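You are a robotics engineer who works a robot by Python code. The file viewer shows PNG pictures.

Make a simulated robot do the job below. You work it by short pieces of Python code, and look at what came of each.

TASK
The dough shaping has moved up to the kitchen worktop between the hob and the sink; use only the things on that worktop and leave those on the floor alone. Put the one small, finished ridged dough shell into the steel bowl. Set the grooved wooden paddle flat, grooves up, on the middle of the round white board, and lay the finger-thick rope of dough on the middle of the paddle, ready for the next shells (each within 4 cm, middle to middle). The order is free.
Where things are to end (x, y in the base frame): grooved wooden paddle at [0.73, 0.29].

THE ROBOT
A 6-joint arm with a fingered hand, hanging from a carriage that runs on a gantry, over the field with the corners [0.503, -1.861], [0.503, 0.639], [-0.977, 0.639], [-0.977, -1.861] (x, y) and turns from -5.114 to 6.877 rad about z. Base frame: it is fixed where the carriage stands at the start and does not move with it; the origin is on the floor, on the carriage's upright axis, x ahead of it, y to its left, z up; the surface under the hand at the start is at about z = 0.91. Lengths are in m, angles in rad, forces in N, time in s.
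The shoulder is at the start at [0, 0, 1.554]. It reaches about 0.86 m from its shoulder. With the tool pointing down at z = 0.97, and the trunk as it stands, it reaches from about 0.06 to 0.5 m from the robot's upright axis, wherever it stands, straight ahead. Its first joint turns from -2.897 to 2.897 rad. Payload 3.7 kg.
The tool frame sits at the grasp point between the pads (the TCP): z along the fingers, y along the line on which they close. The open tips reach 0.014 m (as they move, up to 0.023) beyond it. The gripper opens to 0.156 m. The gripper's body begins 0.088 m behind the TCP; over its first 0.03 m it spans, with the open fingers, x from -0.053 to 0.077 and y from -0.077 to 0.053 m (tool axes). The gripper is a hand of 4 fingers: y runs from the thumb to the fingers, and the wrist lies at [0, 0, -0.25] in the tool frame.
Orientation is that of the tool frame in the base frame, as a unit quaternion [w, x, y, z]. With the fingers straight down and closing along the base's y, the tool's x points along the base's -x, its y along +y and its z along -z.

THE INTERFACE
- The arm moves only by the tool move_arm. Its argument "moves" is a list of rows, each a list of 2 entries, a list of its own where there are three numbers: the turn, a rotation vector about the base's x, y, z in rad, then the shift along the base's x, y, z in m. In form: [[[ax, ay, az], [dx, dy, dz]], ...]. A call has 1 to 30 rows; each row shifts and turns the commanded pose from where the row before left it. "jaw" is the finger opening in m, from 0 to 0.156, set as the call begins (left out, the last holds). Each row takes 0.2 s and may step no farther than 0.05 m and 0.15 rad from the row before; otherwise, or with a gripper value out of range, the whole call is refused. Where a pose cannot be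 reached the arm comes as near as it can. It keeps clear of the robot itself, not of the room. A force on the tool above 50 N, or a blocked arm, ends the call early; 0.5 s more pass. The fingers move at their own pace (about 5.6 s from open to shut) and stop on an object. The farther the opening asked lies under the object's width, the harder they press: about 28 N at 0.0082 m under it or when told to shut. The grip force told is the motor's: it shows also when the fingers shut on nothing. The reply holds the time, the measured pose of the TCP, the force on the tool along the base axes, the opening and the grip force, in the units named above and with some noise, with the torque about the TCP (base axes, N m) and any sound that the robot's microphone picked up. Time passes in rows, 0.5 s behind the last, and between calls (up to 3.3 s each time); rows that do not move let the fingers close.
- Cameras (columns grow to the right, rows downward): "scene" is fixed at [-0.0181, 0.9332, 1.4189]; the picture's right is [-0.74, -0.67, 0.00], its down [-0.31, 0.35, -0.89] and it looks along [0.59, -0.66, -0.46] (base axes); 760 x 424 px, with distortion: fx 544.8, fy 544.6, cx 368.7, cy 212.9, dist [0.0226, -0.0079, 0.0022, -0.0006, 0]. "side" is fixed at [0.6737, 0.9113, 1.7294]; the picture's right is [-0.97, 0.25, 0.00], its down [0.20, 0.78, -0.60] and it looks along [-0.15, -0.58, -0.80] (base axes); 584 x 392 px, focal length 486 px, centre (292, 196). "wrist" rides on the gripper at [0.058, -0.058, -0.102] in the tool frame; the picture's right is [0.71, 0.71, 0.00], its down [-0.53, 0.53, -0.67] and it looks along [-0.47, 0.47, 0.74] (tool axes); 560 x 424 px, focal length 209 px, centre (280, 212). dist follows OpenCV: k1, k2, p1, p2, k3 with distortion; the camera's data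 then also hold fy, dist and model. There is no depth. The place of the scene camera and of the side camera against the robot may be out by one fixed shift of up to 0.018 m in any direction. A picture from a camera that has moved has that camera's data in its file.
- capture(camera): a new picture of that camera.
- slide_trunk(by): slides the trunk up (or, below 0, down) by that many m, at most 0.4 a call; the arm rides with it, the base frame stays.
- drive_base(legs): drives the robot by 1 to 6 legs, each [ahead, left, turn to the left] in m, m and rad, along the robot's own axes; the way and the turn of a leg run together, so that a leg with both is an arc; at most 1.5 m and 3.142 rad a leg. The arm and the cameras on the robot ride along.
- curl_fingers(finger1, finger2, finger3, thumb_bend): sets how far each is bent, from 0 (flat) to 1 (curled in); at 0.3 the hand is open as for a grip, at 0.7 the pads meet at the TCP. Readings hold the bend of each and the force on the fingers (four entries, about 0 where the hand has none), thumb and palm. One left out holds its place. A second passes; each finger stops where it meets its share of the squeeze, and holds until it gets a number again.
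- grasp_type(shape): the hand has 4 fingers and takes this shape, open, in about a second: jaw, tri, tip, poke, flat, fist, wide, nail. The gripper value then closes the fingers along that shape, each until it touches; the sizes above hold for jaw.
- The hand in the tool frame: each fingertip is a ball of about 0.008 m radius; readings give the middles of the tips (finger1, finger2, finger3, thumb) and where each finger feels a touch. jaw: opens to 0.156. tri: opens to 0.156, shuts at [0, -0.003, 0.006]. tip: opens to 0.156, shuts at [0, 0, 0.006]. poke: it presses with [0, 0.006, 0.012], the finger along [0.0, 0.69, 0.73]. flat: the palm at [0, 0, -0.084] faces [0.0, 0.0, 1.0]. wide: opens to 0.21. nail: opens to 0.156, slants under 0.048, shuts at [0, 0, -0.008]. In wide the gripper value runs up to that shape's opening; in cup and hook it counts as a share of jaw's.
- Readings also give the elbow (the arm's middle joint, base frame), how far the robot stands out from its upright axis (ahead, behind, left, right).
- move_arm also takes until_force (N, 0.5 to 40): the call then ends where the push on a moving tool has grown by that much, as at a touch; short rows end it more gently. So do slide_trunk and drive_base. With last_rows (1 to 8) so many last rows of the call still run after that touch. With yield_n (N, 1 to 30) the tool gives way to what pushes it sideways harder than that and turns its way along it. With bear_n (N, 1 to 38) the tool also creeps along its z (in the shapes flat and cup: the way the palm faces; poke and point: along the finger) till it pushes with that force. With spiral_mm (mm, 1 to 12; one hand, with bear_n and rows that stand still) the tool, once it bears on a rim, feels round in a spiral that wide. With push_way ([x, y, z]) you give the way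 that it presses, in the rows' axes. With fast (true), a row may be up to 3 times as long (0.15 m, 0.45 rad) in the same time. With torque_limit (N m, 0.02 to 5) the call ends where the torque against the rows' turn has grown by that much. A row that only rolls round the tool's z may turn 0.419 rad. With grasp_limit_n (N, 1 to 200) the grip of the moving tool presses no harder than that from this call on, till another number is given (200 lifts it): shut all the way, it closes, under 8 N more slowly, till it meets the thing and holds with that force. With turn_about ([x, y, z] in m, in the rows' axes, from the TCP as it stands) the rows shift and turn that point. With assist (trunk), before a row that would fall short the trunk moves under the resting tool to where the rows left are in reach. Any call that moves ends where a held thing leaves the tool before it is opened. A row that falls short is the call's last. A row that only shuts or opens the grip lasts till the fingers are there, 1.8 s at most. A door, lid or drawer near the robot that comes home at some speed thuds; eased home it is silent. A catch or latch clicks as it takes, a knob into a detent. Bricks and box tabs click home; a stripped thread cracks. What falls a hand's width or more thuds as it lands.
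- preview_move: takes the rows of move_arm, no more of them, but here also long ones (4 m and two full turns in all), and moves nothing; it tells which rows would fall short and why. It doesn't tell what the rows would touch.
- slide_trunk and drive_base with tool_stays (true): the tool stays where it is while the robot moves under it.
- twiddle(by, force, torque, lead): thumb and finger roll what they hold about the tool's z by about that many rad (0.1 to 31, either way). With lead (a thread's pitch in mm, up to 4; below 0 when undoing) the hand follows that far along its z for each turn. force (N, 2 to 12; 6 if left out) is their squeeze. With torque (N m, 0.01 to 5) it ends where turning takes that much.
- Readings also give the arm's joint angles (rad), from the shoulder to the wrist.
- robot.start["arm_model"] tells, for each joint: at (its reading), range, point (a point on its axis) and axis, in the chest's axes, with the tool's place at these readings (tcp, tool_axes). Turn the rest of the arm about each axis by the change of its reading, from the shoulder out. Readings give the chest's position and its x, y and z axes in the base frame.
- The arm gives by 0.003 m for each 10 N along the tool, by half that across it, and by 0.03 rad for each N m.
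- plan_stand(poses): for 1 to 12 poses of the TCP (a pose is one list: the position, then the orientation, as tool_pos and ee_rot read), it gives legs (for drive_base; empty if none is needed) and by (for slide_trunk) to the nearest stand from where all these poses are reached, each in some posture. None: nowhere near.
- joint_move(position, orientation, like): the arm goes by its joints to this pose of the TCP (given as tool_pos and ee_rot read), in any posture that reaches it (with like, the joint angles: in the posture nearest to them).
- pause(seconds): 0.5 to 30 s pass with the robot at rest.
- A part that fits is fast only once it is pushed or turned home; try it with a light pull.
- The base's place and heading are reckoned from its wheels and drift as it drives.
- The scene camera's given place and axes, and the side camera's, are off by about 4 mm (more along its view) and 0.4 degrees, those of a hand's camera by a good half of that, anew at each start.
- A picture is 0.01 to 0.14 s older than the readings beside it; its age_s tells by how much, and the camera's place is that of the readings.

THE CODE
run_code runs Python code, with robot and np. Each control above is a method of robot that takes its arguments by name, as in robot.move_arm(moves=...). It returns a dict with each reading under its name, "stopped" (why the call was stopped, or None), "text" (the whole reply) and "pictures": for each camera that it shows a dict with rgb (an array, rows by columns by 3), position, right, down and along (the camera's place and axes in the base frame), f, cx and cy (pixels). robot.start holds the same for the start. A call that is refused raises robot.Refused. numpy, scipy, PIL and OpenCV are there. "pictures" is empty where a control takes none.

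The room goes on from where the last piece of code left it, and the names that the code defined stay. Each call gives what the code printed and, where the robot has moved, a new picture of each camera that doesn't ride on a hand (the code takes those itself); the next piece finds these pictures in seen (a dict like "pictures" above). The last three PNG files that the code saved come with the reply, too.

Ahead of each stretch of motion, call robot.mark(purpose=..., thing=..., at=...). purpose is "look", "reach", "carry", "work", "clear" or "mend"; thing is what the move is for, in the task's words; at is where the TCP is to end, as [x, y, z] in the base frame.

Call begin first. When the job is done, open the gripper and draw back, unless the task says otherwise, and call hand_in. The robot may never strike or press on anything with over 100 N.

Request:
begin()

```text
The code runs in /workdir/runs/start0.
clock: 0.0
tool_pos: [0.3935, 0.3205, 1.1571]
ee_rot: [0.0, 0.0, 1.0, 0.0]
ft_force: [-0.1, -0.2, 0.7]
moment: [0.0, 0.0, -0.01]
opening: 0.1562
grasp_force: 0.1
shape: jaw
bend: [0.3, 0.3, 0.3, 0.3]
finger forces: [0.0, 0.0, 0.1, 0.1, 0.0, 0.0]
fingertips: [[0.086, -0.001, 0.0062], [0.0004, 0.086, 0.0059], [-0.0862, 0.0001, 0.006], [0.0004, -0.0866, 0.0057]]
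joint angles: [-0.684, 0.73, 0.0, 1.281, 0.0, -2.011, -0.887]
elbow: [0.1962, 0.1593, 1.3249]
trunk travel left (down, up): [-0.621, 0.058]
robot x, y, heading: [0.0001, -0.0005, 0.0]
stands out: [0.488, 0.094, 0.416, 0.094]
chest position: [-0.0002, -0.0008, 1.5551]
chest axes: [[1.0, 0.0, 0.0], [0.0, 1.0, 0.0], [0.0, 0.0, 1.0]]
at 0 s; pictures: scene, side
```

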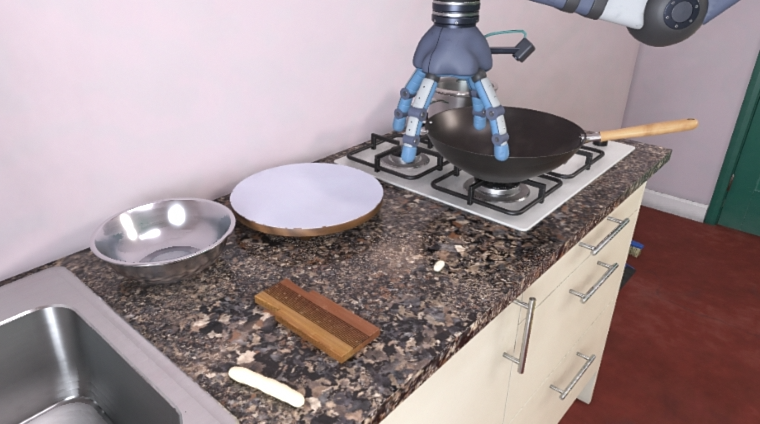

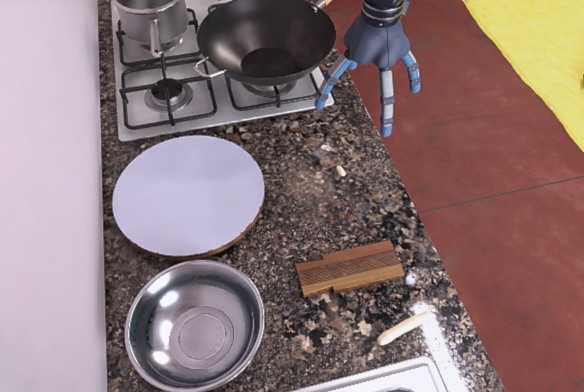

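```python
import cv2, json
from PIL import Image
S=robot.start
print({k:v for k,v in S.items() if k not in('pictures',)})
for k,p in S['pictures'].items():
    print(k,{a:b for a,b in p.items() if a!='rgb'})
w=robot.capture(camera='wrist')
print(w['text'])
p=w['pictures']['wrist']; print({a:b for a,b in p.items() if a!='rgb'})
def up(img,name,box=None,s=2):
    if box: img=img[box[1]:box[3],box[0]:box[2]]
    Image.fromarray(cv2.resize(np.ascontiguousarray(img),None,fx=s,fy=s,interpolation=cv2.INTER_CUBIC)).save(name)
up(p['rgb'],'w.png')
up(S['pictures']['scene']['rgb'],'sc.png',(200,220,500,424),4)
up(S['pictures']['side']['rgb'],'si.png',(260,120,480,370),4)
```

```text
{'stopped': None, 'text': 'clock: 0.0\ntool_pos: [0.3935, 0.3205, 1.1571]\nee_rot: [0.0, 0.0, 1.0, 0.0]\nft_force: [-0.1, -0.2, 0.7]\nmoment: [0.0, 0.0, -0.01]\nopening: 0.1562\ngrasp_force: 0.1\nshape: jaw\nbend: [0.3, 0.3, 0.3, 0.3]\nfinger forces: [0.0, 0.0, 0.1, 0.1, 0.0, 0.0]\nfingertips: [[0.086, -0.001, 0.0062], [0.0004, 0.086, 0.0059], [-0.0862, 0.0001, 0.006], [0.0004, -0.0866, 0.0057]]\njoint angles: [-0.684, 0.73, 0.0, 1.281, 0.0, -2.011, -0.887]\nelbow: [0.1962, 0.1593, 1.3249]\ntrunk travel left (down, up): [-0.621, 0.058]\nrobot x, y, heading: [0.0001, -0.0005, 0.0]\nstands out: [0.488, 0.094, 0.416, 0.094]\nchest position: [-0.0002, -0.0008, 1.5551]\nchest axes: [[1.0, 0.0, 0.0], [0.0, 1.0, 0.0], [0.0, 0.0, 1.0]]', 'clock': 0.0, 'tool_pos': [0.3935, 0.3205, 1.1571], 'ee_rot': [0.0, 0.0, 1.0, 0.0], 'ft_force': [-0.1, -0.2, 0.7], 'moment': [0.0, 0.0, -0.01], 'opening': 0.1562, 'grasp_force': 0.1, 'shape': 'jaw', 'bend': [0.3, 0.3, 0.3, 0.3], 'finger forces': [0.0, 0.0, 0.1, 0.1, 0.0, 0.0], 'fingertips': [[0.086, -0.001, 0.0062], [0.0004, 0.086, 0.0059], [-0.0862, 0.0001, 0.006], [0.0004,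 -0.0866, 0.0057]], 'joint angles': [-0.684, 0.73, 0.0, 1.281, 0.0, -2.011, -0.887], 'elbow': [0.1962, 0.1593, 1.3249], 'trunk travel left (down, up)': [-0.621, 0.058], 'robot x, y, heading': [0.0001, -0.0005, 0.0], 'stands out': [0.488, 0.094, 0.416, 0.094], 'chest position': [-0.0002, -0.0008, 1.5551], 'chest axes': [[1.0, 0.0, 0.0], [0.0, 1.0, 0.0], [0.0, 0.0, 1.0]], 'arm_model': {'at': [-0.68417, 0.7299, 0.0, 1.2809, 0.0, -2.0101, -0.88663], 'range': [[-2.86234, 2.86234], [-1.15192, 2.16421], [0.0, 0.0], [0.03491, 2.56563], [-1.46608, 1.46608], [-2.00713, 2.00713], [-3.00197, 3.00197]], 'point': [[0.0, 0.0, 0.0984], [0.0, 0.0, 0.0], [0.0526, 0.0429, -0.0759], [0.1957, 0.1596, -0.2295], [0.3422, 0.2791, -0.1793], [0.3935, 0.3209, -0.1481], [0.3935, 0.321, -0.2181]], 'axis': [[0.0, 0.0, -1.0], [0.6321, -0.7749, 0.0], [0.0, 0.0, 0.0], [0.6321, -0.7749, 0.0], [0.3301, 0.2692, -0.9048], [0.6321, -0.7749, 0.0], [0.0006, 0.0005, -1.0]], 'slides': [False, False, False, False, False, False, False], 'tcp': [0.3936, 0.321, -0.3985], 'tool_axes': [[-1.0, -0.0001, -0.0006], [-0.0001, 1.0, 0.0005], [0.0006, 0.0005, -1.0]]}}
scene {'position': array([-0.0181,  0.9332,  1.4189]), 'right': array([-0.7445, -0.6676,  0.    ]), 'down': array([-0.3099,  0.3456, -0.8857]), 'along': array([ 0.5913, -0.6594, -0.4643]), 'f': 544.8, 'cx': 368.7, 'cy': 212.9, 'fy': 544.6, 'dist': array([ 0.0226, -0.0079,  0.0022, -0.0006,  0.    ]), 'model': 'radial', 'age_s': 0.095}
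wrist {'position': array([0.3354, 0.2625, 1.2586]), 'right': array([-0.7068,  0.7074, -0.0012]), 'down': array([0.5255, 0.5262, 0.6685]), 'along': array([ 0.4736,  0.4719, -0.7436]), 'f': 209.2, 'cx': 280.0, 'cy': 212.0, 'age_s': 0.09}
side {'position': array([0.6737, 0.9113, 1.7294]), 'right': array([-0.9685,  0.2491,  0.    ]), 'down': array([ 0.2002,  0.7782, -0.5952]), 'along': array([-0.1483, -0.5765, -0.8035]), 'f': 486.5, 'cx': 292.0, 'cy': 196.0, 'age_s': 0.099}
taken
{'position': array([0.3354, 0.2625, 1.2586]), 'right': array([-0.7068,  0.7074, -0.0012]), 'down': array([0.5255, 0.5262, 0.6685]), 'along': array([ 0.4736,  0.4719, -0.7436]), 'f': 209.2, 'cx': 280.0, 'cy': 212.0, 'age_s': 0.09}
at 0 s; pictures: w.png, sc.png, si.png
```

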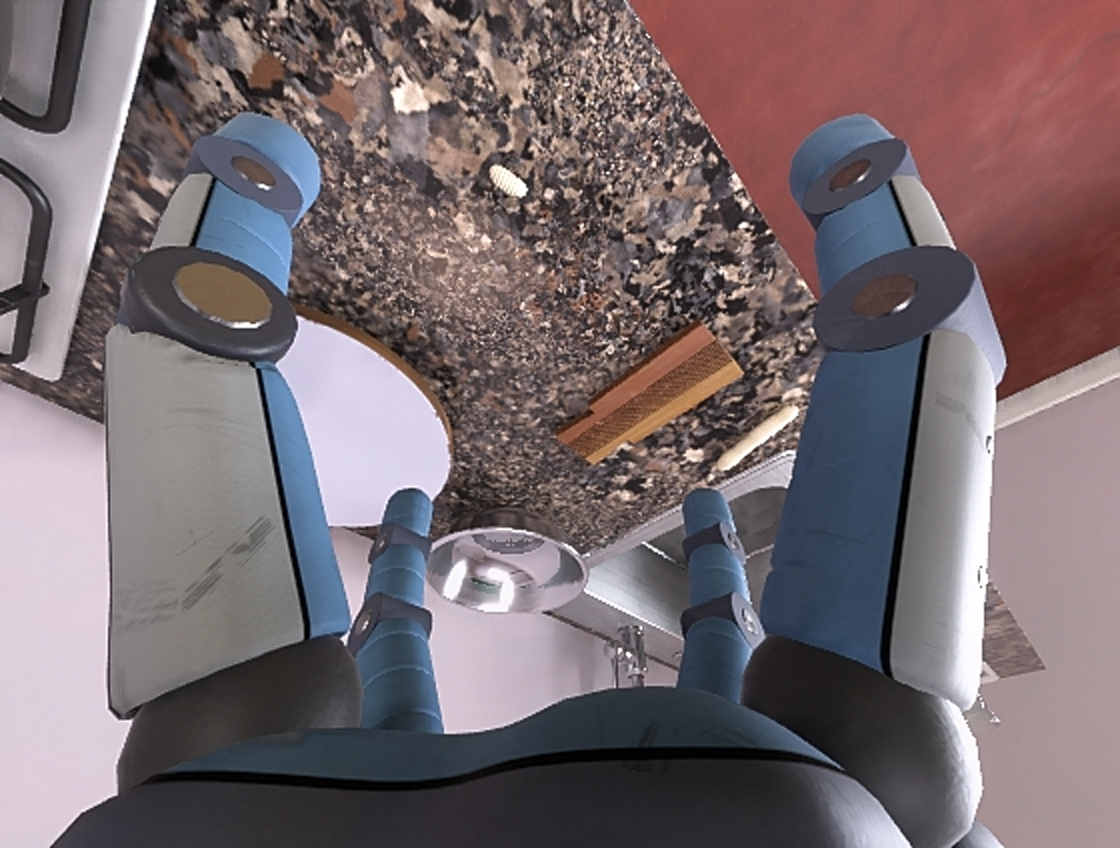

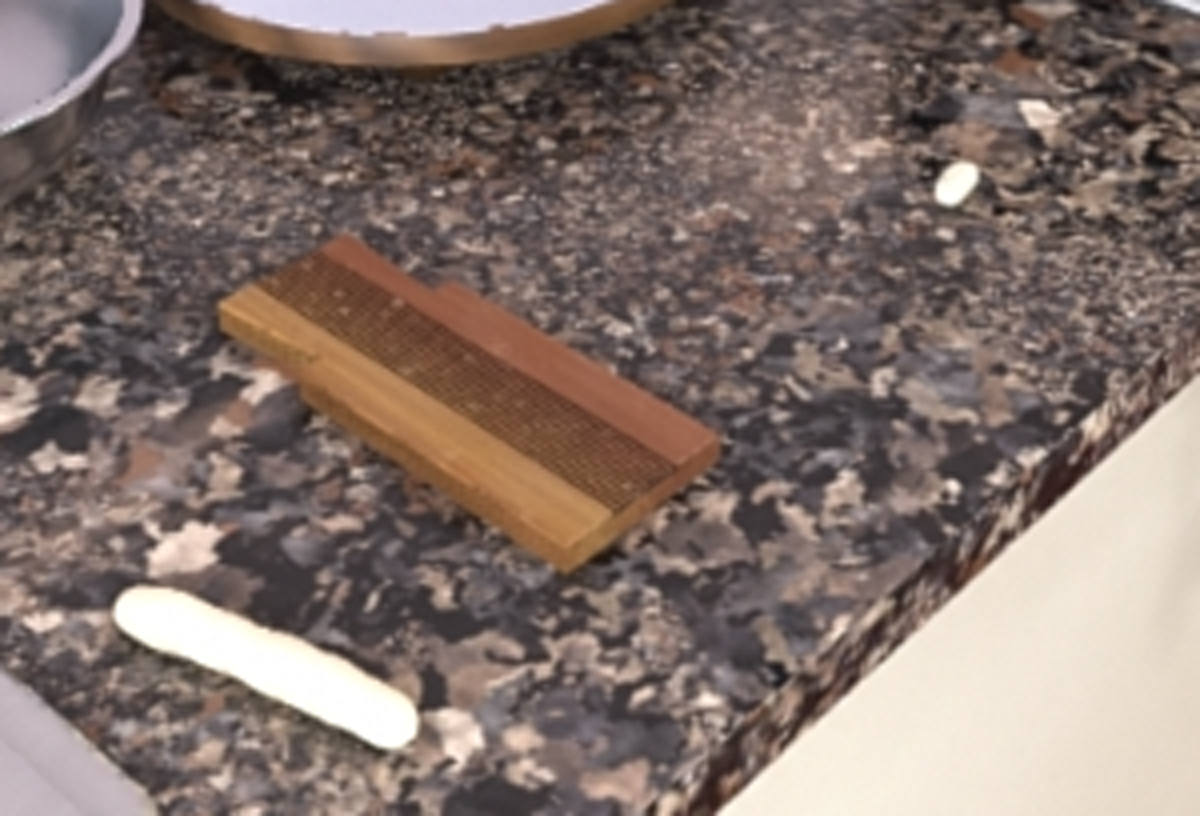

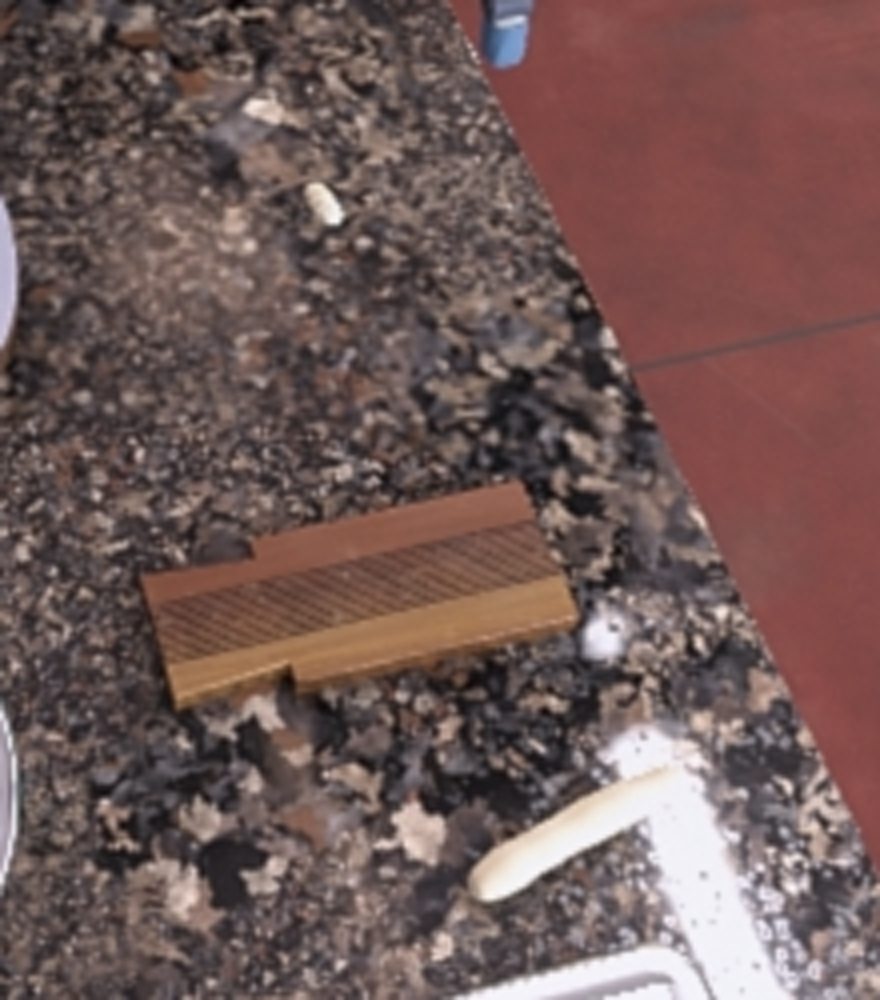

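```python
P0={k:dict(v) for k,v in S['pictures'].items()}
P0['wrist']=p
def ray(c,u,v):
    if 'dist' in c:
        K=np.array([[c['f'],0,c['cx']],[0,c['fy'],c['cy']],[0,0,1]])
        x,y=cv2.undistortPoints(np.array([[[u,v]]],float),K,np.array(c['dist']))[0,0]
    else: x,y=(u-c['cx'])/c['f'],(v-c['cy'])/c['f']
    d=x*np.array(c['right'])+y*np.array(c['down'])+np.array(c['along'])
    return np.array(c['position']),d/np.linalg.norm(d)
def onz(c,u,v,z):
    o,d=ray(c,u,v); return o+d*(z-o[2])/d[2]
def proj(c,X):
    X=np.atleast_2d(X)-np.array(c['position'])
    q=np.stack([X@c['right'],X@c['down'],X@c['along']],1)
    x,y=q[:,0]/q[:,2],q[:,1]/q[:,2]
    if 'dist' in c:
        k1,k2,p1,p2,k3=c['dist'];r=x*x+y*y;s=1+k1*r+k2*r*r+k3*r**3
        x,y=x*s+2*p1*x*y+p2*(r+2*x*x),y*s+p1*(r+2*y*y)+2*p2*x*y
    return np.stack([c['f']*x+c['cx'],c.get('fy',c['f'])*y+c['cy']],1)
def tri(obs):
    A=np.zeros((3,3));b=np.zeros(3);R=[]
    for c,u,v in obs:
        o,d=ray(c,u,v);M=np.eye(3)-np.outer(d,d);A+=M;b+=M@o;R.append((o,M))
    X=np.linalg.solve(A,b)
    return X,[round(float(np.linalg.norm(M@(X-o))),4) for o,M in R]
np.set_printoptions(precision=4,suppress=True)
sc=lambda u,v:(P0['scene'],200+(u+.5)/4-.5,220+(v+.5)/4-.5)
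si=lambda u,v:(P0['side'],260+(u+.5)/4-.5,120+(v+.5)/4-.5)
wr=lambda u,v:(P0['wrist'],(u+.5)/2-.5,(v+.5)/2-.5)
pts={'shell':[sc(957,184),si(324,203),wr(508,180)],
'pad near -y':[sc(720,437),si(521,481),wr(701,322)],
'pad near +y':[sc(566,549),si(577,614),wr(742,371)],
'pad far +y':[sc(219,302),si(174,698),wr(591,464)],
'pad far -y':[sc(347,234),si(141,577),wr(557,436)],
'rope far':[sc(120,607),si(476,888),wr(720,468)],
'rope near':[sc(412,728),si(690,778),wr(797,410)],
'spot':[sc(1040,115),si(264,109),wr(409,95)],
'spot2':[sc(187,545),si(420,830),wr(692,455)]}
for k,o in pts.items():
    print(k,*tri(o),'| fixed',*tri(o[:2]))
    print('    ',[onz(*a,0.92)[:2] for a in o])
def ortho(c,z,x0=0.25,x1=0.95,y0=0.1,y1=0.85,res=0.0007):
    xs=np.arange(x0,x1,res);ys=np.arange(y1,y0,-res)
    X,Y=np.meshgrid(xs,ys)
    uv=proj(c,np.stack([X.ravel(),Y.ravel(),np.full(X.size,z)],1)).astype(np.float32)
    return cv2.remap(c['rgb'],uv[:,0].reshape(X.shape),uv[:,1].reshape(X.shape),cv2.INTER_CUBIC)
for k in P0: Image.fromarray(ortho(P0[k],0.91)).save(f'o_{k}.png')
```

```text
shell [0.4075 0.2862 0.9184] [0.0021, 0.0034, 0.0045] | fixed [0.4048 0.2879 0.919 ] [0.0012, 0.0012]
     [array([0.4042, 0.2873]), array([0.4057, 0.2901]), array([0.4116, 0.2851])]
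pad near -y [0.3709 0.479  0.9224] [0.0018, 0.0043, 0.0045] | fixed [0.368  0.4816 0.9252] [0.0015, 0.0015]
     [array([0.3723, 0.4749]), array([0.3667, 0.4805]), array([0.3755, 0.479 ])]
pad near +y [0.3721 0.5532 0.9217] [0.001, 0.0041, 0.0042] | fixed [0.3693 0.5556 0.9248] [0.0009, 0.0009]
     [array([0.3732, 0.5508]), array([0.3678, 0.5545]), array([0.3761, 0.5529])]
pad far +y [0.5634 0.5464 0.9232] [0.0012, 0.0047, 0.0045] | fixed [0.56   0.5491 0.9254] [0.0018, 0.0018]
     [array([0.5667, 0.5428]), array([0.5597, 0.5486]), array([0.5701, 0.5477])]
pad far -y [0.5607 0.485  0.924 ] [0.0009, 0.0028, 0.0026] | fixed [0.5589 0.4867 0.925 ] [0.0013, 0.0013]
     [array([0.5652, 0.4805]), array([0.5586, 0.4854]), array([0.566 , 0.4868])]
rope far [0.4616 0.6632 0.9198] [0.001, 0.0033, 0.0038] | fixed [0.4589 0.6645 0.9213] [0.0005, 0.0005]
     [array([0.4602, 0.6633]), array([0.4586, 0.6646]), array([0.4653, 0.6622])]
rope near [0.3547 0.6388 0.9215] [0.0032, 0.0049, 0.0054] | fixed [0.3511 0.6404 0.9239] [0.0025, 0.0025]
     [array([0.3542, 0.6352]), array([0.3504, 0.6417]), array([0.3601, 0.6391])]
spot [0.417  0.2092 0.9136] [0.0023, 0.0025, 0.0041] | fixed [0.4147 0.2098 0.9133] [0.001, 0.001]
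     [array([0.4092, 0.2179]), array([0.4173, 0.2168]), array([0.4196, 0.2095])]
spot2 [0.4751 0.6289 0.9126] [0.0014, 0.0049, 0.0049] | fixed [0.4715 0.6312 0.9154] [0.0017, 0.0017]
     [array([0.4673, 0.6321]), array([0.4731, 0.6346]), array([0.4765, 0.6193])]
at 0 s; pictures: o_scene.png, o_wrist.png, o_side.png
```

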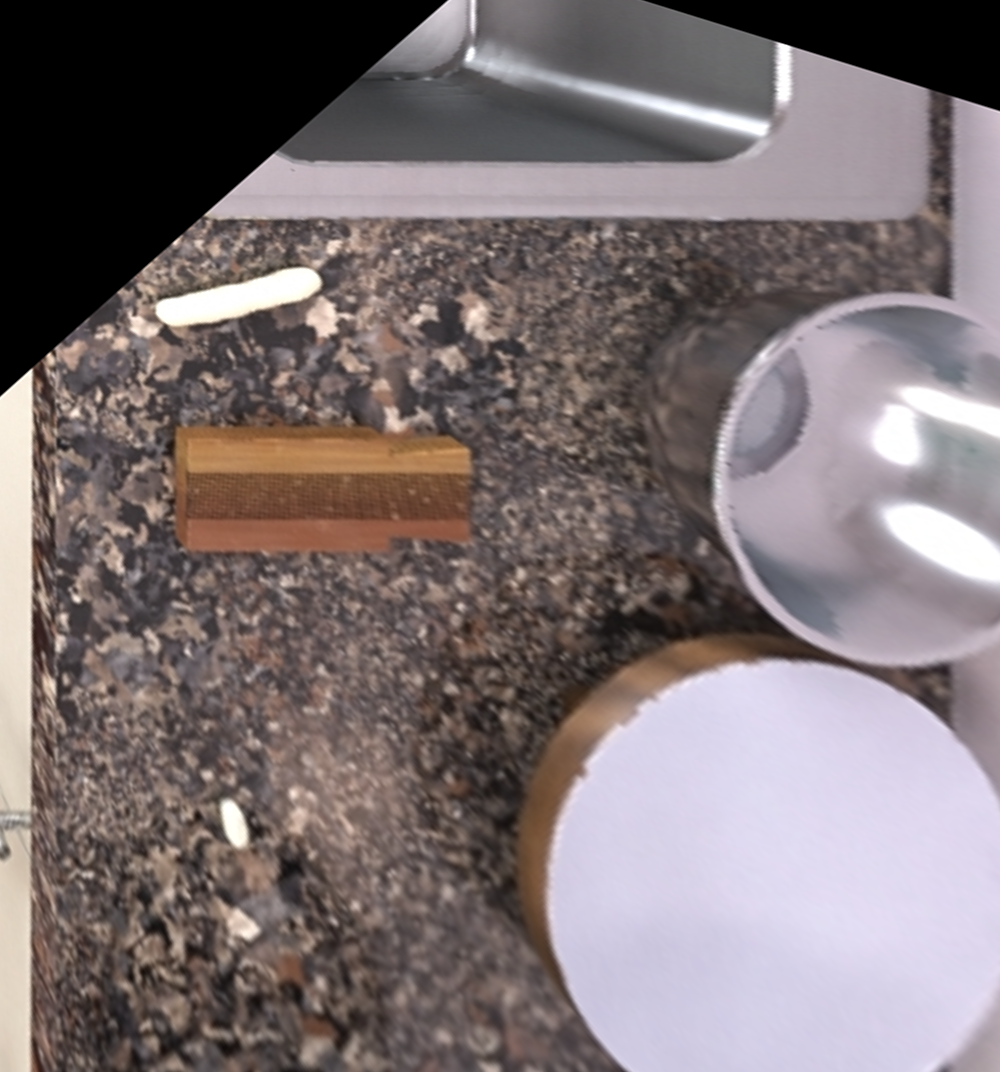

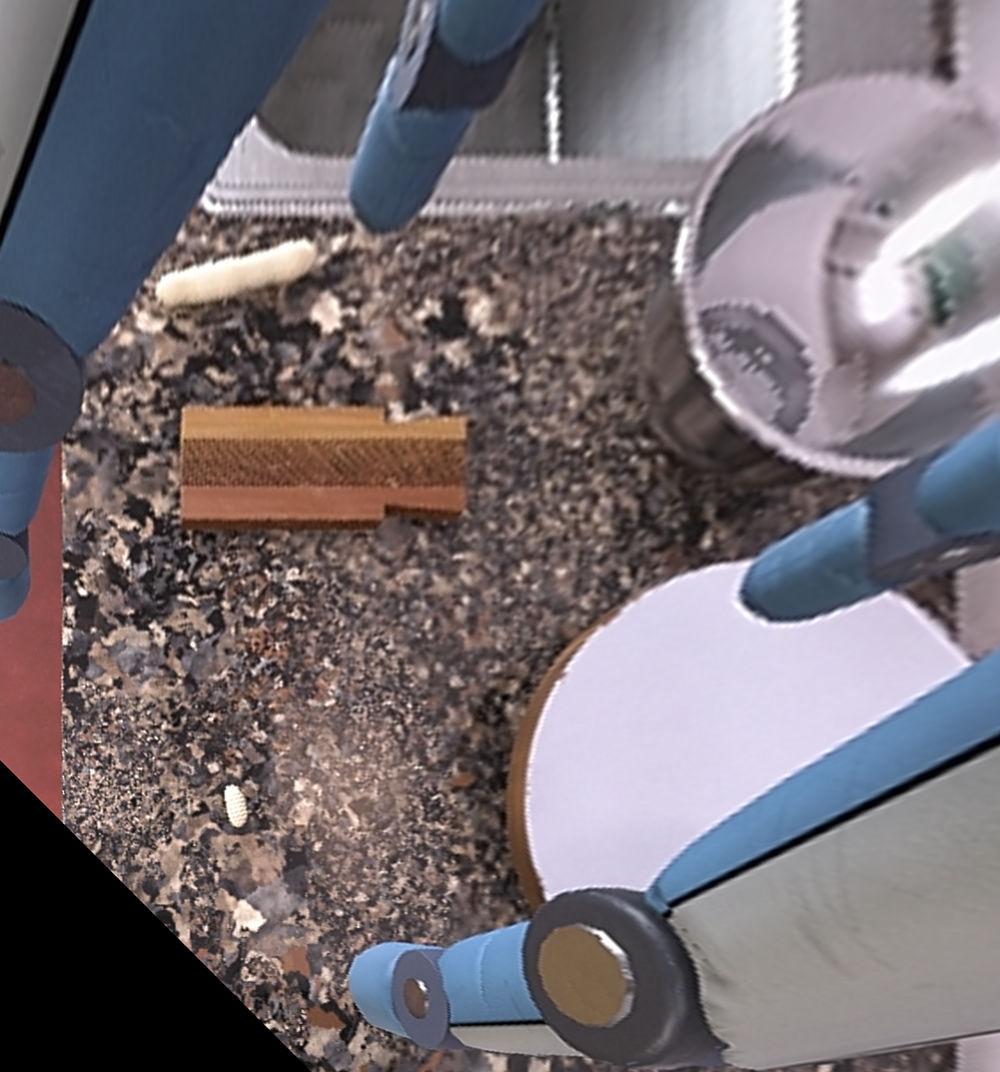

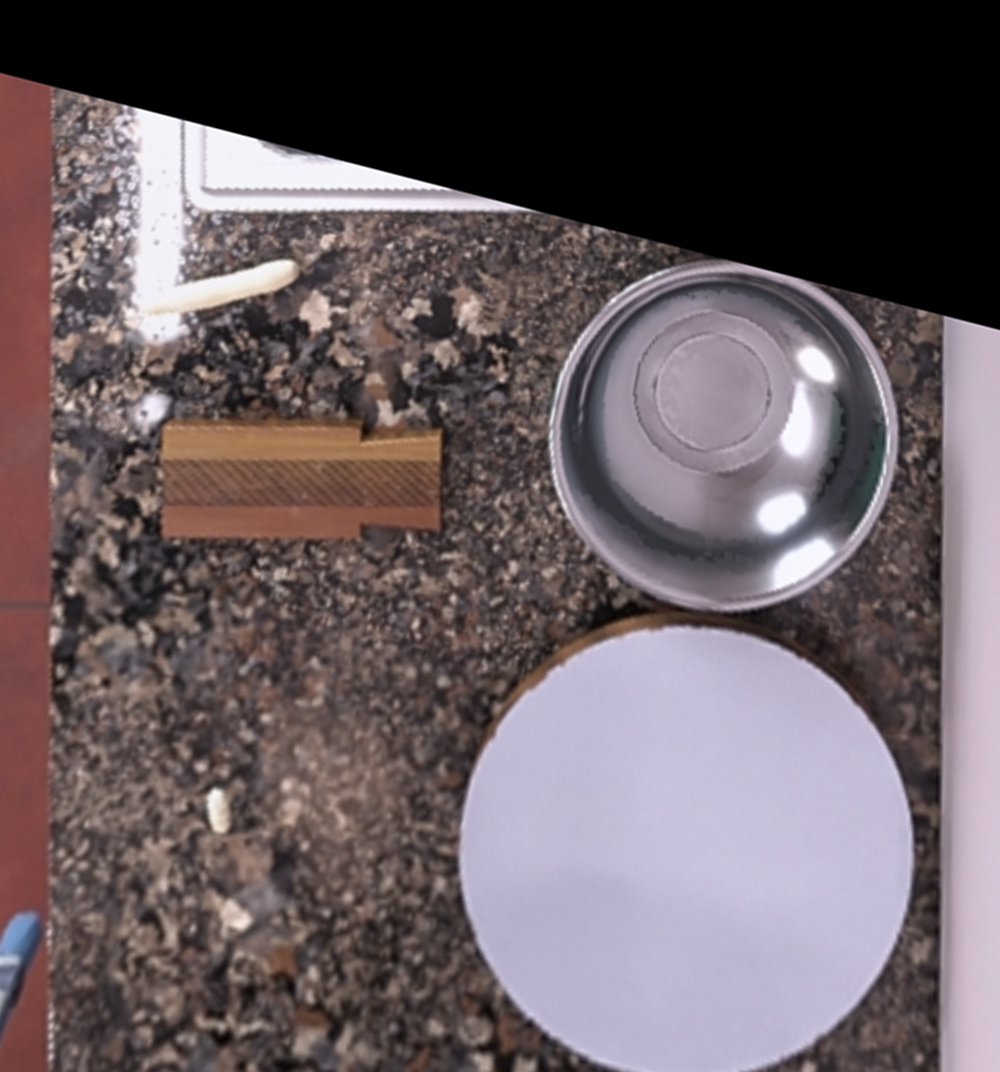

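```python
from scipy.optimize import least_squares
O={k:cv2.cvtColor(ortho(P0[k],0.91),cv2.COLOR_RGB2GRAY).astype(np.float32) for k in P0}
def g(a): return cv2.GaussianBlur(a,(0,0),2.5)-cv2.GaussianBlur(a,(0,0),15)
M=[]
for (u,v) in [(130,600),(130,700),(130,900),(250,650),(250,920),(330,1000),(350,800),(400,620),(420,900),(380,330),(480,340),(500,560),(250,370),(200,990)]:
    T=g(O['side'])[v-38:v+38,u-38:u+38];row=[(u,v)]
    for k in('scene','wrist'):
        I=g(O[k])[v-68:v+68,u-68:u+68]
        r=cv2.matchTemplate(I,T,cv2.TM_CCOEFF_NORMED);_,m,_,l=cv2.minMaxLoc(r)
        row.append((l[0]-30,l[1]-30,round(m,2)))
    print(row);M.append(row)
# board top outline
def boardpts(c,seed):
    im=c['rgb'].astype(int)
    m=((im[...,2]>150)&(im[...,2]-im[...,1]>10)&(im[...,2]-im[...,0]>6)).astype(np.uint8)
    m=cv2.morphologyEx(m,cv2.MORPH_OPEN,np.ones((5,5),np.uint8))
    n,l=cv2.connectedComponents(m);m=(l==l[seed[1],seed[0]]).astype(np.uint8)
    return max(cv2.findContours(m,cv2.RETR_EXTERNAL,cv2.CHAIN_APPROX_NONE)[0],key=len)[:,0].astype(float)
B={'scene':boardpts(P0['scene'],(305,195)),'side':boardpts(P0['side'],(188,195))}
def fitc(B,x0):
    def f(x): return np.array([np.linalg.norm(onz(P0[k],u,v,x[2])[:2]-x[:2])-x[3] for k in B for u,v in B[k][::3]])
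    r=least_squares(f,x0,loss='soft_l1',f_scale=0.002);return r.x,np.std(r.fun)
print('board',fitc(B,[.73,.29,.95,.15]))
up(P0['scene']['rgb'],'a.png',(70,140,400,300),4)
up(P0['side']['rgb'],'b.png',(95,120,290,392),4)
up(P0['wrist']['rgb'],'c.png',(230,66,278,114),16)
```

```text
[(130, 600), (6, 8, 0.99), (12, 1, 0.99)]
[(130, 700), (6, 8, 0.98), (12, 1, 0.97)]
[(130, 900), (6, 9, 0.98), (13, 0, 0.59)]
[(250, 650), (7, 8, 0.97), (12, 0, 0.96)]
[(250, 920), (7, 9, 0.99), (13, 0, 0.98)]
[(330, 1000), (7, 9, 0.98), (13, 0, 0.86)]
[(350, 800), (7, 8, 0.96), (13, 0, 0.97)]
[(400, 620), (7, 7, 0.96), (12, 0, 0.97)]
[(420, 900), (8, 8, 0.83), (13, 0, 0.82)]
[(380, 330), (7, 6, 0.99), (11, 1, 0.98)]
[(480, 340), (7, 6, 0.99), (11, 0, 0.98)]
[(500, 560), (8, 7, 0.95), (12, 0, 0.97)]
[(250, 370), (6, 7, 0.96), (11, 0, 0.92)]
[(200, 990), (7, 9, 0.97), (13, 0, 0.35)]
board (array([0.7271, 0.2875, 0.9549, 0.1477]), np.float64(0.001961139946028395))
at 0 s; pictures: a.png, b.png, c.png
```

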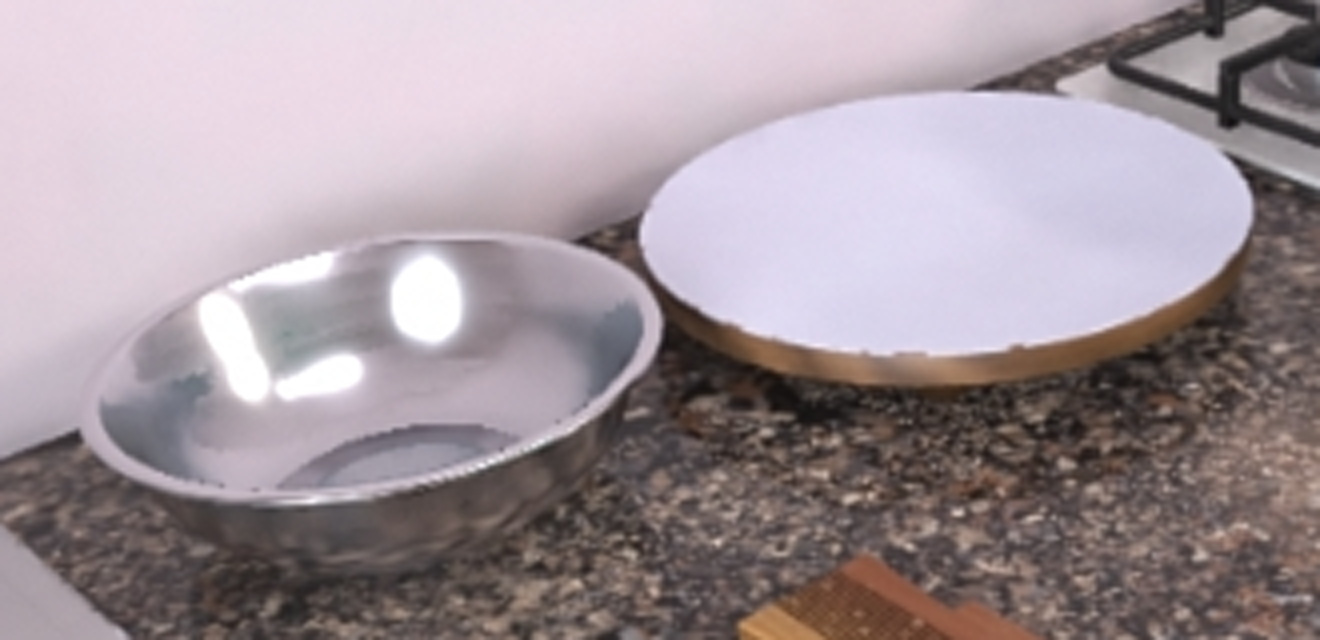

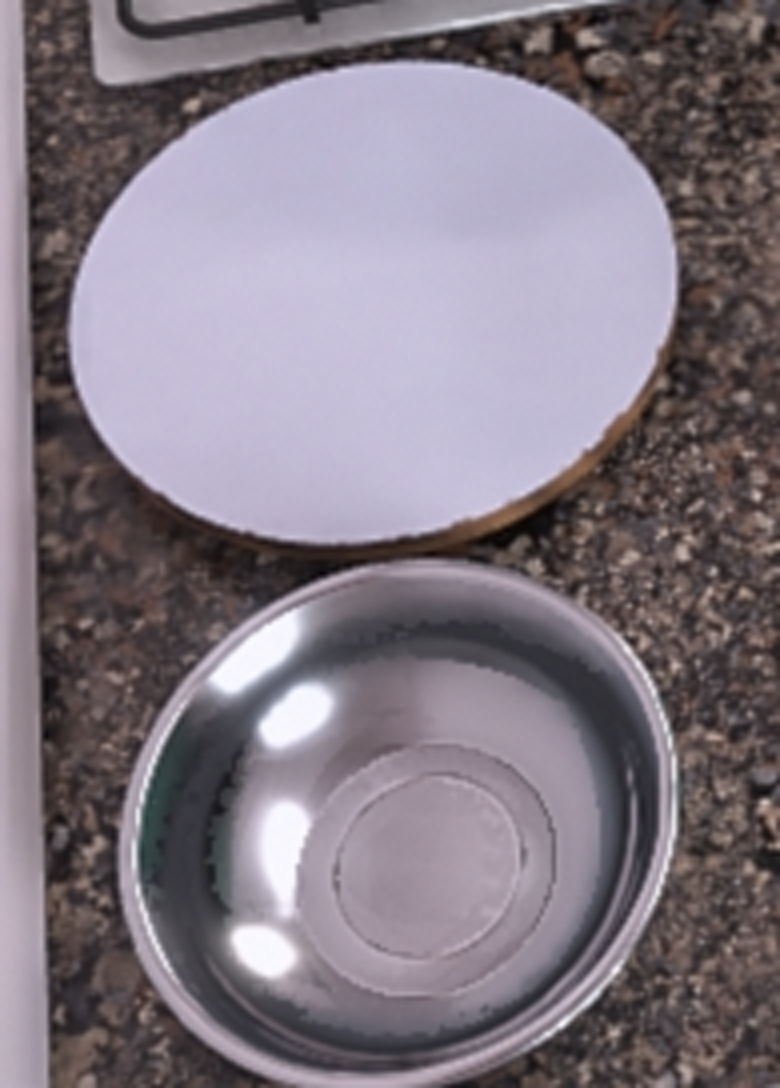

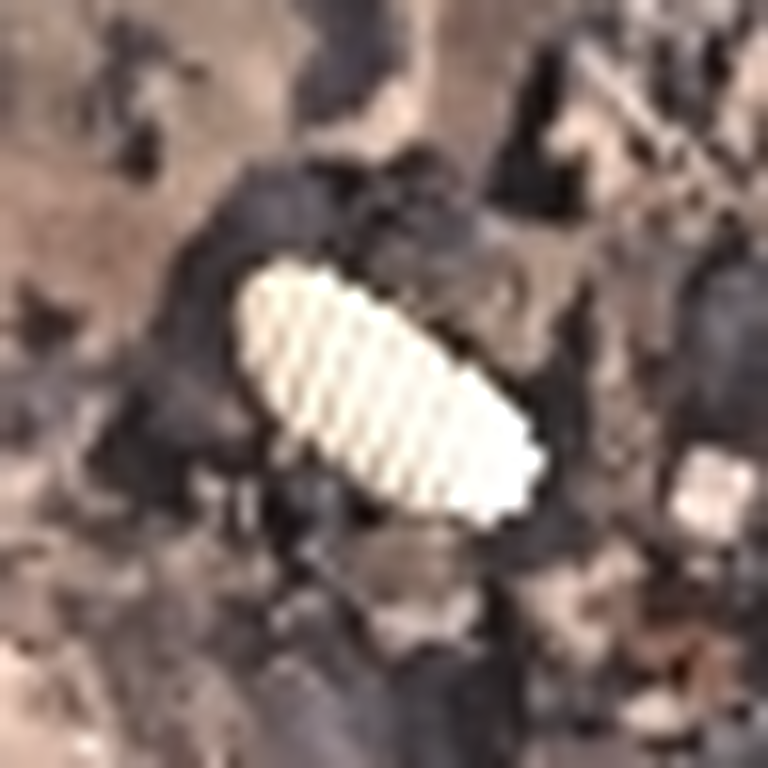

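```python
from scipy.spatial.transform import Rotation as Ro
def adj(c,x):
    c=dict(c);R=Ro.from_rotvec(x[3:6]).as_matrix()
    c['position']=np.array(c['position'])+x[:3]
    for k in('right','down','along'): c[k]=R@np.array(c[k])
    return c
xy=lambda u,v:np.array([0.25+u*.0007,.85-v*.0007,.91])
obs=[]
for (u,v),a,b in M:
    if b[2]>.8: obs.append({'side':proj(P0['side'],xy(u,v))[0],'scene':proj(P0['scene'],xy(u+a[0],v+a[1]))[0],'wrist':proj(P0['wrist'],xy(u+b[0],v+b[1]))[0]})
def f(x):
    sh=np.r_[x[18:21],0,0,0]
    C={'side':adj(P0['side'],x[:6]+sh),'scene':adj(P0['scene'],x[6:12]+sh),'wrist':adj(P0['wrist'],x[12:18])}
    r=[]
    for o in obs:
        q={k:onz(C[k],*o[k],.91+x[21])[:2] for k in C}
        r+=list((q['side']-q['wrist'])/.0004)+list((q['scene']-q['wrist'])/.0004)
    s=np.r_[[.003]*3,[.005]*3,[.003]*3,[.005]*3,[.0015]*3,[.003]*3,[.008]*3,.003]
    return np.r_[r,x/s]
r=least_squares(f,np.zeros(22));x=r.x;print(x,np.std(r.fun))
sh=np.r_[x[18:21],0,0,0]
COR={'side':x[:6]+sh,'scene':x[6:12]+sh}
C0={'side':adj(P0['side'],COR['side']),'scene':adj(P0['scene'],COR['scene']),'wrist':adj(P0['wrist'],x[12:18])}
for k,o in pts.items():
    print(k,*tri([(C0[n],a[1],a[2]) for n,a in zip(('scene','side','wrist'),o)]))
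def fitc(B,x0,st=1):
    def f(x): return np.array([np.linalg.norm(onz(C0[k],u,v,x[2])[:2]-x[:2])-x[3] for k in B for u,v in B[k][::st]])
    r=least_squares(f,x0,loss='soft_l1',f_scale=0.002);return r.x,np.std(r.fun)
print('board',fitc(B,[.73,.29,.95,.15],3))
Bw={'scene':np.array([(80,425),(130,478),(250,506),(400,492),(560,442),(645,372),(662,315),(620,265),(540,236),(420,232)])/4+[70,140]-.375,
'side':np.array([(430,558),(580,607),(678,780),(640,930),(520,1050),(200,1030),(120,860),(160,720),(280,600)])/4+[95,120]-.375}
print('bowl',fitc(Bw,[.75,.57,.98,.11]))
def blob(c,z,cen,half,thr=175,res=0.0003):
    o=ortho(c,z,cen[0]-half,cen[0]+half,cen[1]-half,cen[1]+half,res)
    m=(cv2.GaussianBlur(o[...,1],(0,0),2)>thr).astype(np.uint8)
    m=cv2.morphologyEx(m,cv2.MORPH_OPEN,cv2.getStructuringElement(cv2.MORPH_ELLIPSE,(21,21)))
    n,l=cv2.connectedComponents(m);m=(l==l[l.shape[0]//2,l.shape[1]//2])
    v,u=np.nonzero(m);Q=np.stack([cen[0]-half+u*res,cen[1]+half-v*res],1)
    c0=Q.mean(0);w,V=np.linalg.eigh(np.cov(Q.T));a=V[:,1]
    return c0,round(np.degrees(np.arctan2(a[1],a[0]))%180,1),np.ptp((Q-c0)@V,axis=0)
for k in C0:
    print(k,'shell',blob(C0[k],.916,(.412,.286),.03,160),'rope',blob(C0[k],.918,(.413,.652),.08,160))
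def quat(yaw):
    R=Ro.from_rotvec([0,0,yaw])*Ro.from_quat([0,1,0,0]);q=R.as_quat();return [q[3],q[0],q[1],q[2]]
for ps in ([[.412,.286,.914],[.75,.58,.95],[.47,.516,.914],[.73,.29,.96],[.413,.652,.914],[.6,.5,1.06]],):
    print(robot.plan_stand(poses=[q+quat(0) for q in ps])['text'])
```

```text
[ 0.0005 -0.0012  0.0011  0.0009  0.0001  0.0027  0.0003  0.0011 -0.0014
 -0.0003 -0.0012  0.0014 -0.0002  0.     -0.0002  0.0005 -0.001  -0.0002
  0.0057 -0.0012 -0.0022  0.0013] 0.5210786080239328
shell [0.4128 0.2857 0.9157] [0.0002, 0.0001, 0.0002]
pad near -y [0.3755 0.4791 0.9211] [0.0006, 0.0006, 0.0006]
pad near +y [0.3765 0.5533 0.9207] [0.0011, 0.0008, 0.0007]
pad far +y [0.5682 0.5471 0.9218] [0.0003, 0.0013, 0.0012]
pad far -y [0.5659 0.4857 0.9222] [0.0005, 0.0005, 0.0009]
rope far [0.4658 0.6635 0.9189] [0.001, 0.001, 0.0002]
rope near [0.3589 0.6387 0.9207] [0.0011, 0.0014, 0.0014]
spot [0.4226 0.208  0.9102] [0.0003, 0.0004, 0.0005]
spot2 [0.4794 0.6293 0.9115] [0.0002, 0.0013, 0.0012]
board (array([0.7354, 0.2855, 0.9515, 0.148 ]), np.float64(0.0015565180312481384))
bowl (array([0.7554, 0.576 , 0.981 , 0.1115]), np.float64(0.001323829899501776))
side shell (array([0.4123, 0.2864]), np.float64(97.8), array([0.0131, 0.0303])) rope (array([0.403 , 0.6839]), np.float64(38.0), array([0.1309, 0.1803]))
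scene shell (array([0.4137, 0.2852]), np.float64(108.5), array([0.0153, 0.0352])) rope (array([0.4147, 0.6483]), np.float64(13.0), array([0.0248, 0.1157]))
wrist shell (array([0.4133, 0.2861]), np.float64(101.5), array([0.0135, 0.0285])) rope (array([0.4131, 0.6504]), np.float64(14.4), array([0.0251, 0.1142]))
legs: [[0.4996, 0.375, 0.0]]
by: 0.0
at 0 s; pictures: scene, side
```

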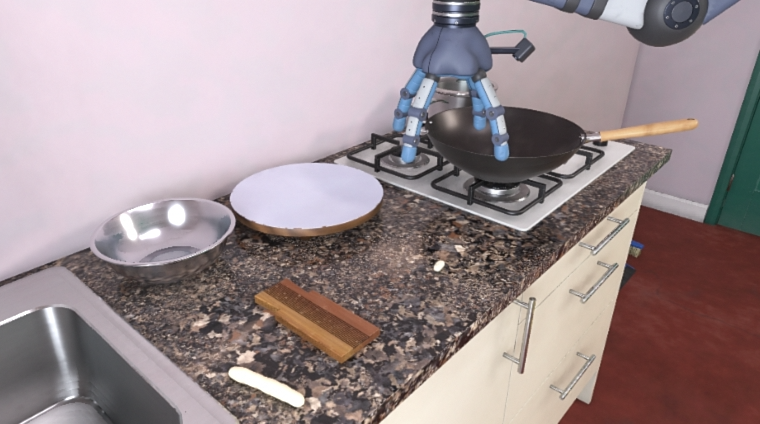

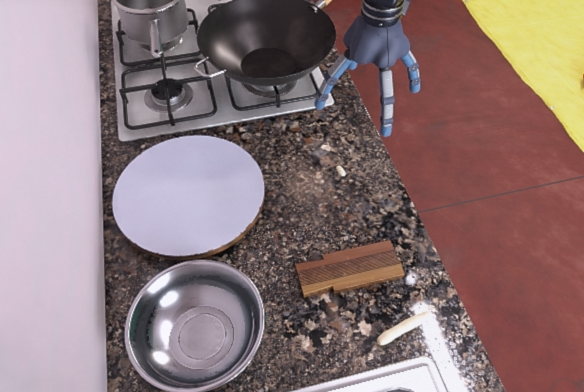

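```python
from scipy.interpolate import BSpline
last=S
def yaw_of(r):
    q=r['ee_rot'];R=Ro.from_quat([q[1],q[2],q[3],q[0]]).as_matrix();return np.arctan2(-R[0,1],R[1,1])
def rep(r):
    global last;last=r
    print('stopped:',r['stopped'],'t',r['clock'],'pos',r['tool_pos'],'yaw',round(np.degrees(yaw_of(r)),1),r['ee_rot'],'F',r['ft_force'],'M',r['moment'],'open',r['opening'],'grip',r['grasp_force'])
    print('  ff',r['finger forces'],'tips',r['fingertips'],'q',r['joint angles'],'base',r['robot x, y, heading'],'chest',r['chest position'])
    ex={k:v for k,v in r.items() if k not in S}
    if ex: print('  extra',ex)
    return r
def path(ctrl,dyaw,n,yawend=1.0):
    Pn=np.array([last['tool_pos']]+[list(c) for c in ctrl],float);k=min(3,len(Pn)-1)
    t=np.r_[[0]*k,np.linspace(0,1,len(Pn)-k+1),[1]*k];Q=BSpline(t,Pn,k)(np.linspace(0,1,600))
    s=np.r_[0,np.cumsum(np.linalg.norm(np.diff(Q,axis=0),axis=1))]
    u=np.linspace(0,1,n+1);e=u*u*(3-2*u)
    W=np.stack([np.interp(e*s[-1],s,Q[:,i]) for i in range(3)],1)
    uy=np.clip(u/yawend,0,1);Y=dyaw*uy*uy*(3-2*uy)
    return [[[0,0,float(a)],[float(v) for v in d]] for a,d in zip(np.diff(Y),np.diff(W,axis=0))],W
def wrist(name='w.png',s=2):
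    c=robot.capture(camera='wrist')['pictures']['wrist'];up(c['rgb'],name,None,s);return c
robot.mark(purpose='reach',thing='ridged dough shell',at=[0.413,0.286,0.93])
rep(robot.slide_trunk(by=-0.08))
rows,W=path([[0.413,0.286,1.03],[0.413,0.286,0.962]],np.radians(-35)-yaw_of(last),20,0.85)
pv=robot.preview_move(moves=rows);print(pv['text'])
```

```text
stopped: None t 1.5 pos [0.3949, 0.3207, 1.0761] yaw -0.0 [0.0, 0.0, 1.0, 0.0] F [-0.3, 0.5, -0.8] M [0.0, 0.0, -0.03] open 0.1562 grip 0.0
  ff [0.0, 0.1, 0.0, 0.0, 0.0, 0.1] tips [[0.086, -0.001, 0.0062], [0.0004, 0.086, 0.0059], [-0.0862, 0.0001, 0.006], [0.0004, -0.0866, 0.0057]] q [-0.684, 0.73, 0.0, 1.283, 0.0, -2.012, -0.887] base [0.0001, -0.0005, 0.0] chest [0.0006, 0.0006, 1.4757]
every row is in reach
fingertips at the last pose, as now bent (base frame): [[0.341, 0.336, 0.956], [0.461, 0.357, 0.956], [0.482, 0.237, 0.956], [0.362, 0.216, 0.956]]
at 2 s; pictures: scene, side
```

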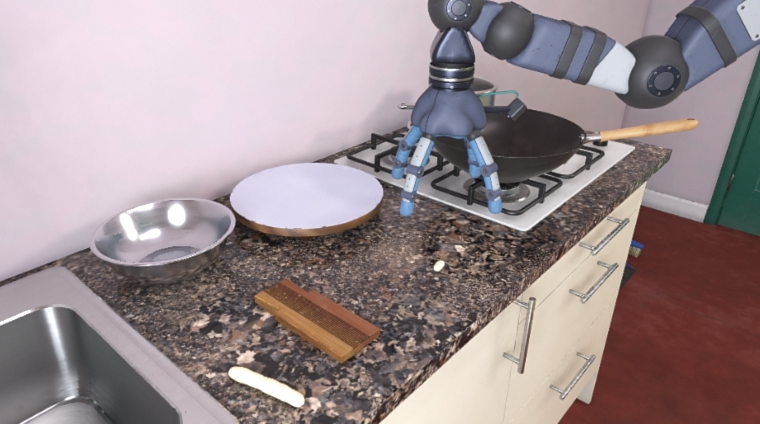

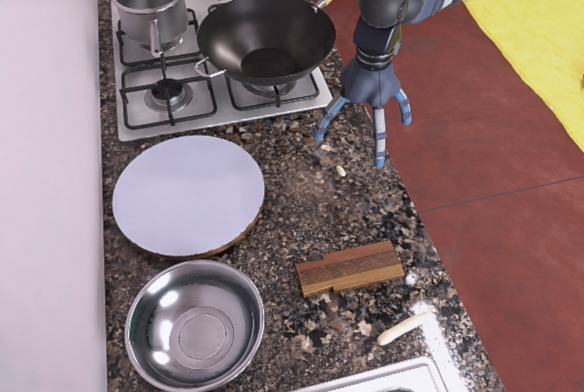

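```python
W1=robot.capture(camera='wrist')['pictures']['wrist']
rep(robot.move_arm(moves=rows,jaw=0.036))
W2=wrist()
print(blob(W1,.916,(.412,.286),.03,170),blob(W2,.916,(.412,.286),.03,190))
```

```text
stopped: None t 5.8 pos [0.412, 0.2867, 0.9621] yaw -34.8 [-0.001, 0.299, 0.954, 0.001] F [0.2, 0.5, 0.7] M [-0.02, 0.0, 0.01] open 0.037 grip 0.1
  ff [0.0, 0.0, 0.0, 0.1, 0.0, 0.0] tips [[0.0255, -0.0008, 0.0056], [-0.0002, 0.0258, 0.0061], [-0.0256, 0.0009, 0.0061], [-0.0002, -0.0258, 0.0065]] q [-0.614, 0.653, 0.0, 0.998, 0.042, -1.653, -0.391] base [0.0001, -0.0005, 0.0] chest [0.0006, 0.0006, 1.4757]
  extra {"joints allow a turn about the tool's z of": [3.491, -2.793]}
(array([0.4119, 0.2862]), np.float64(101.5), array([0.0135, 0.0287])) (array([0.4115, 0.2887]), np.float64(102.2), array([0.0143, 0.0262]))
at 6 s; pictures: scene, side, w.png
```

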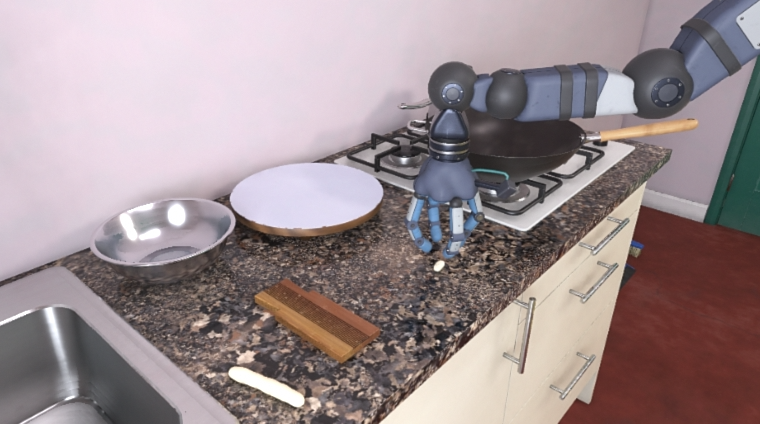

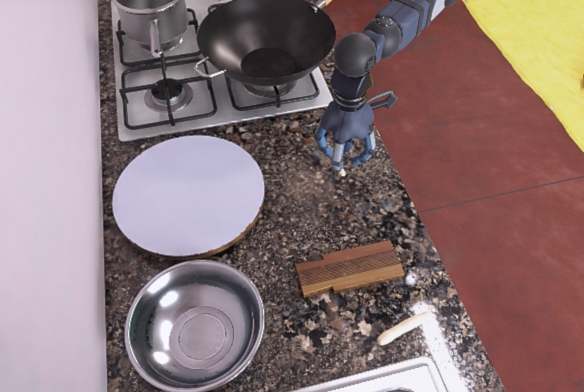

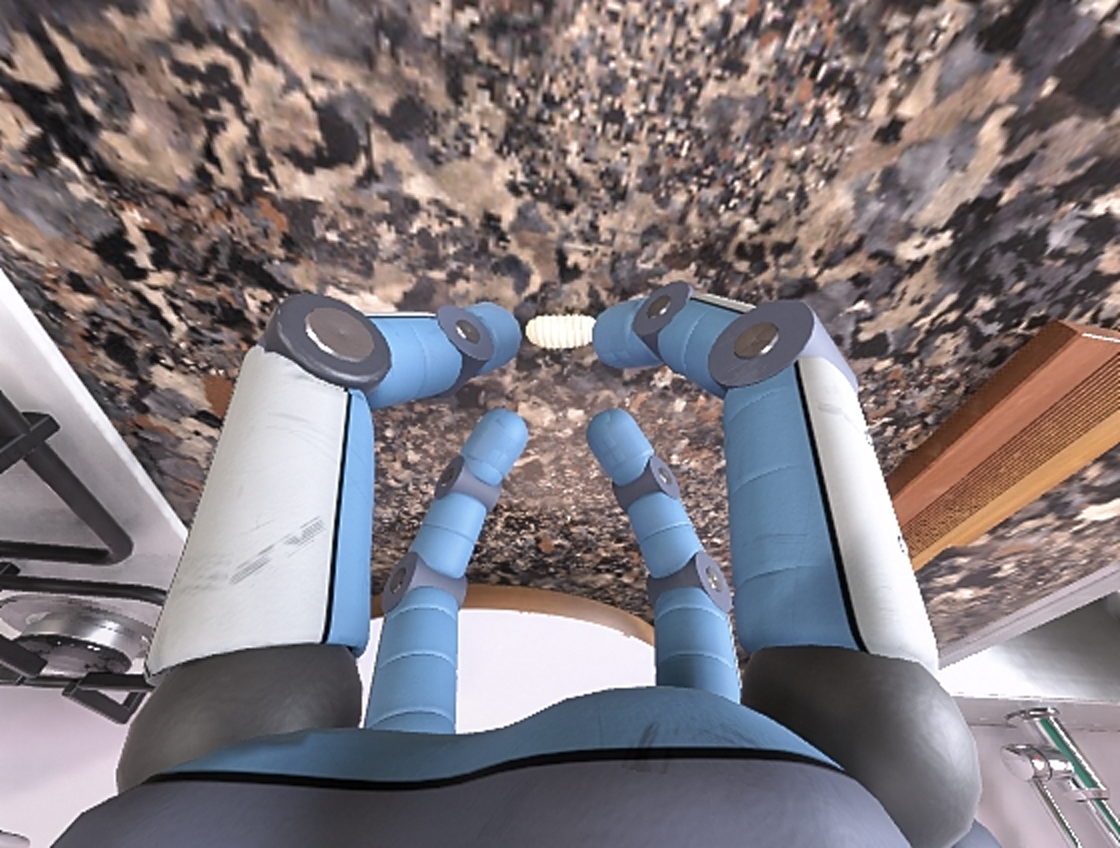

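```python
rows,W=path([[0.4116,0.2881,0.945],[0.4116,0.2881,0.929]],np.radians(1),7)
rows+= [[[0,0,0],[0,0,-0.001]]]*7
rep(robot.move_arm(moves=rows,until_force=2.5))
W3=wrist()
up(W3['rgb'],'wz.png',(220,140,340,240),8)
print(blob(W3,.916,(.412,.288),.03,200))
```

```text
stopped: stopped in row 14: the force on the tool changed by as much as was asked; the commanded pose now lies on the row's line, as far along as the tool got t 9.2 pos [0.4111, 0.2882, 0.9263] yaw -33.8 [-0.003, 0.291, 0.957, 0.0] F [0.4, 0.0, 0.1] M [-0.03, -0.03, 0.01] open 0.0372 grip 0.0
  ff [0.0, 0.1, 0.4, 0.1, 0.0, 0.1] tips [[0.0255, -0.0008, 0.0056], [-0.0002, 0.0258, 0.0061], [-0.0256, 0.0009, 0.0061], [-0.0002, -0.0258, 0.0065]] q [-0.606, 0.682, 0.0, 0.805, -0.026, -1.489, -0.349] base [0.0001, -0.0005, 0.0] chest [0.0006, 0.0006, 1.4757]
  extra {'touch': [None, None, [-0.0242, 0.0024, 0.015], None], "joints allow a turn about the tool's z of": [3.491, -2.618], 'stopped in row 14': "the force on the tool changed by as much as was asked; the commanded pose now lies on the row's line, as far along as the tool got"}
(array([0.4087, 0.2929]), np.float64(104.1), array([0.0135, 0.018 ]))
at 9 s; pictures: scene, side, w.png, wz.png
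```

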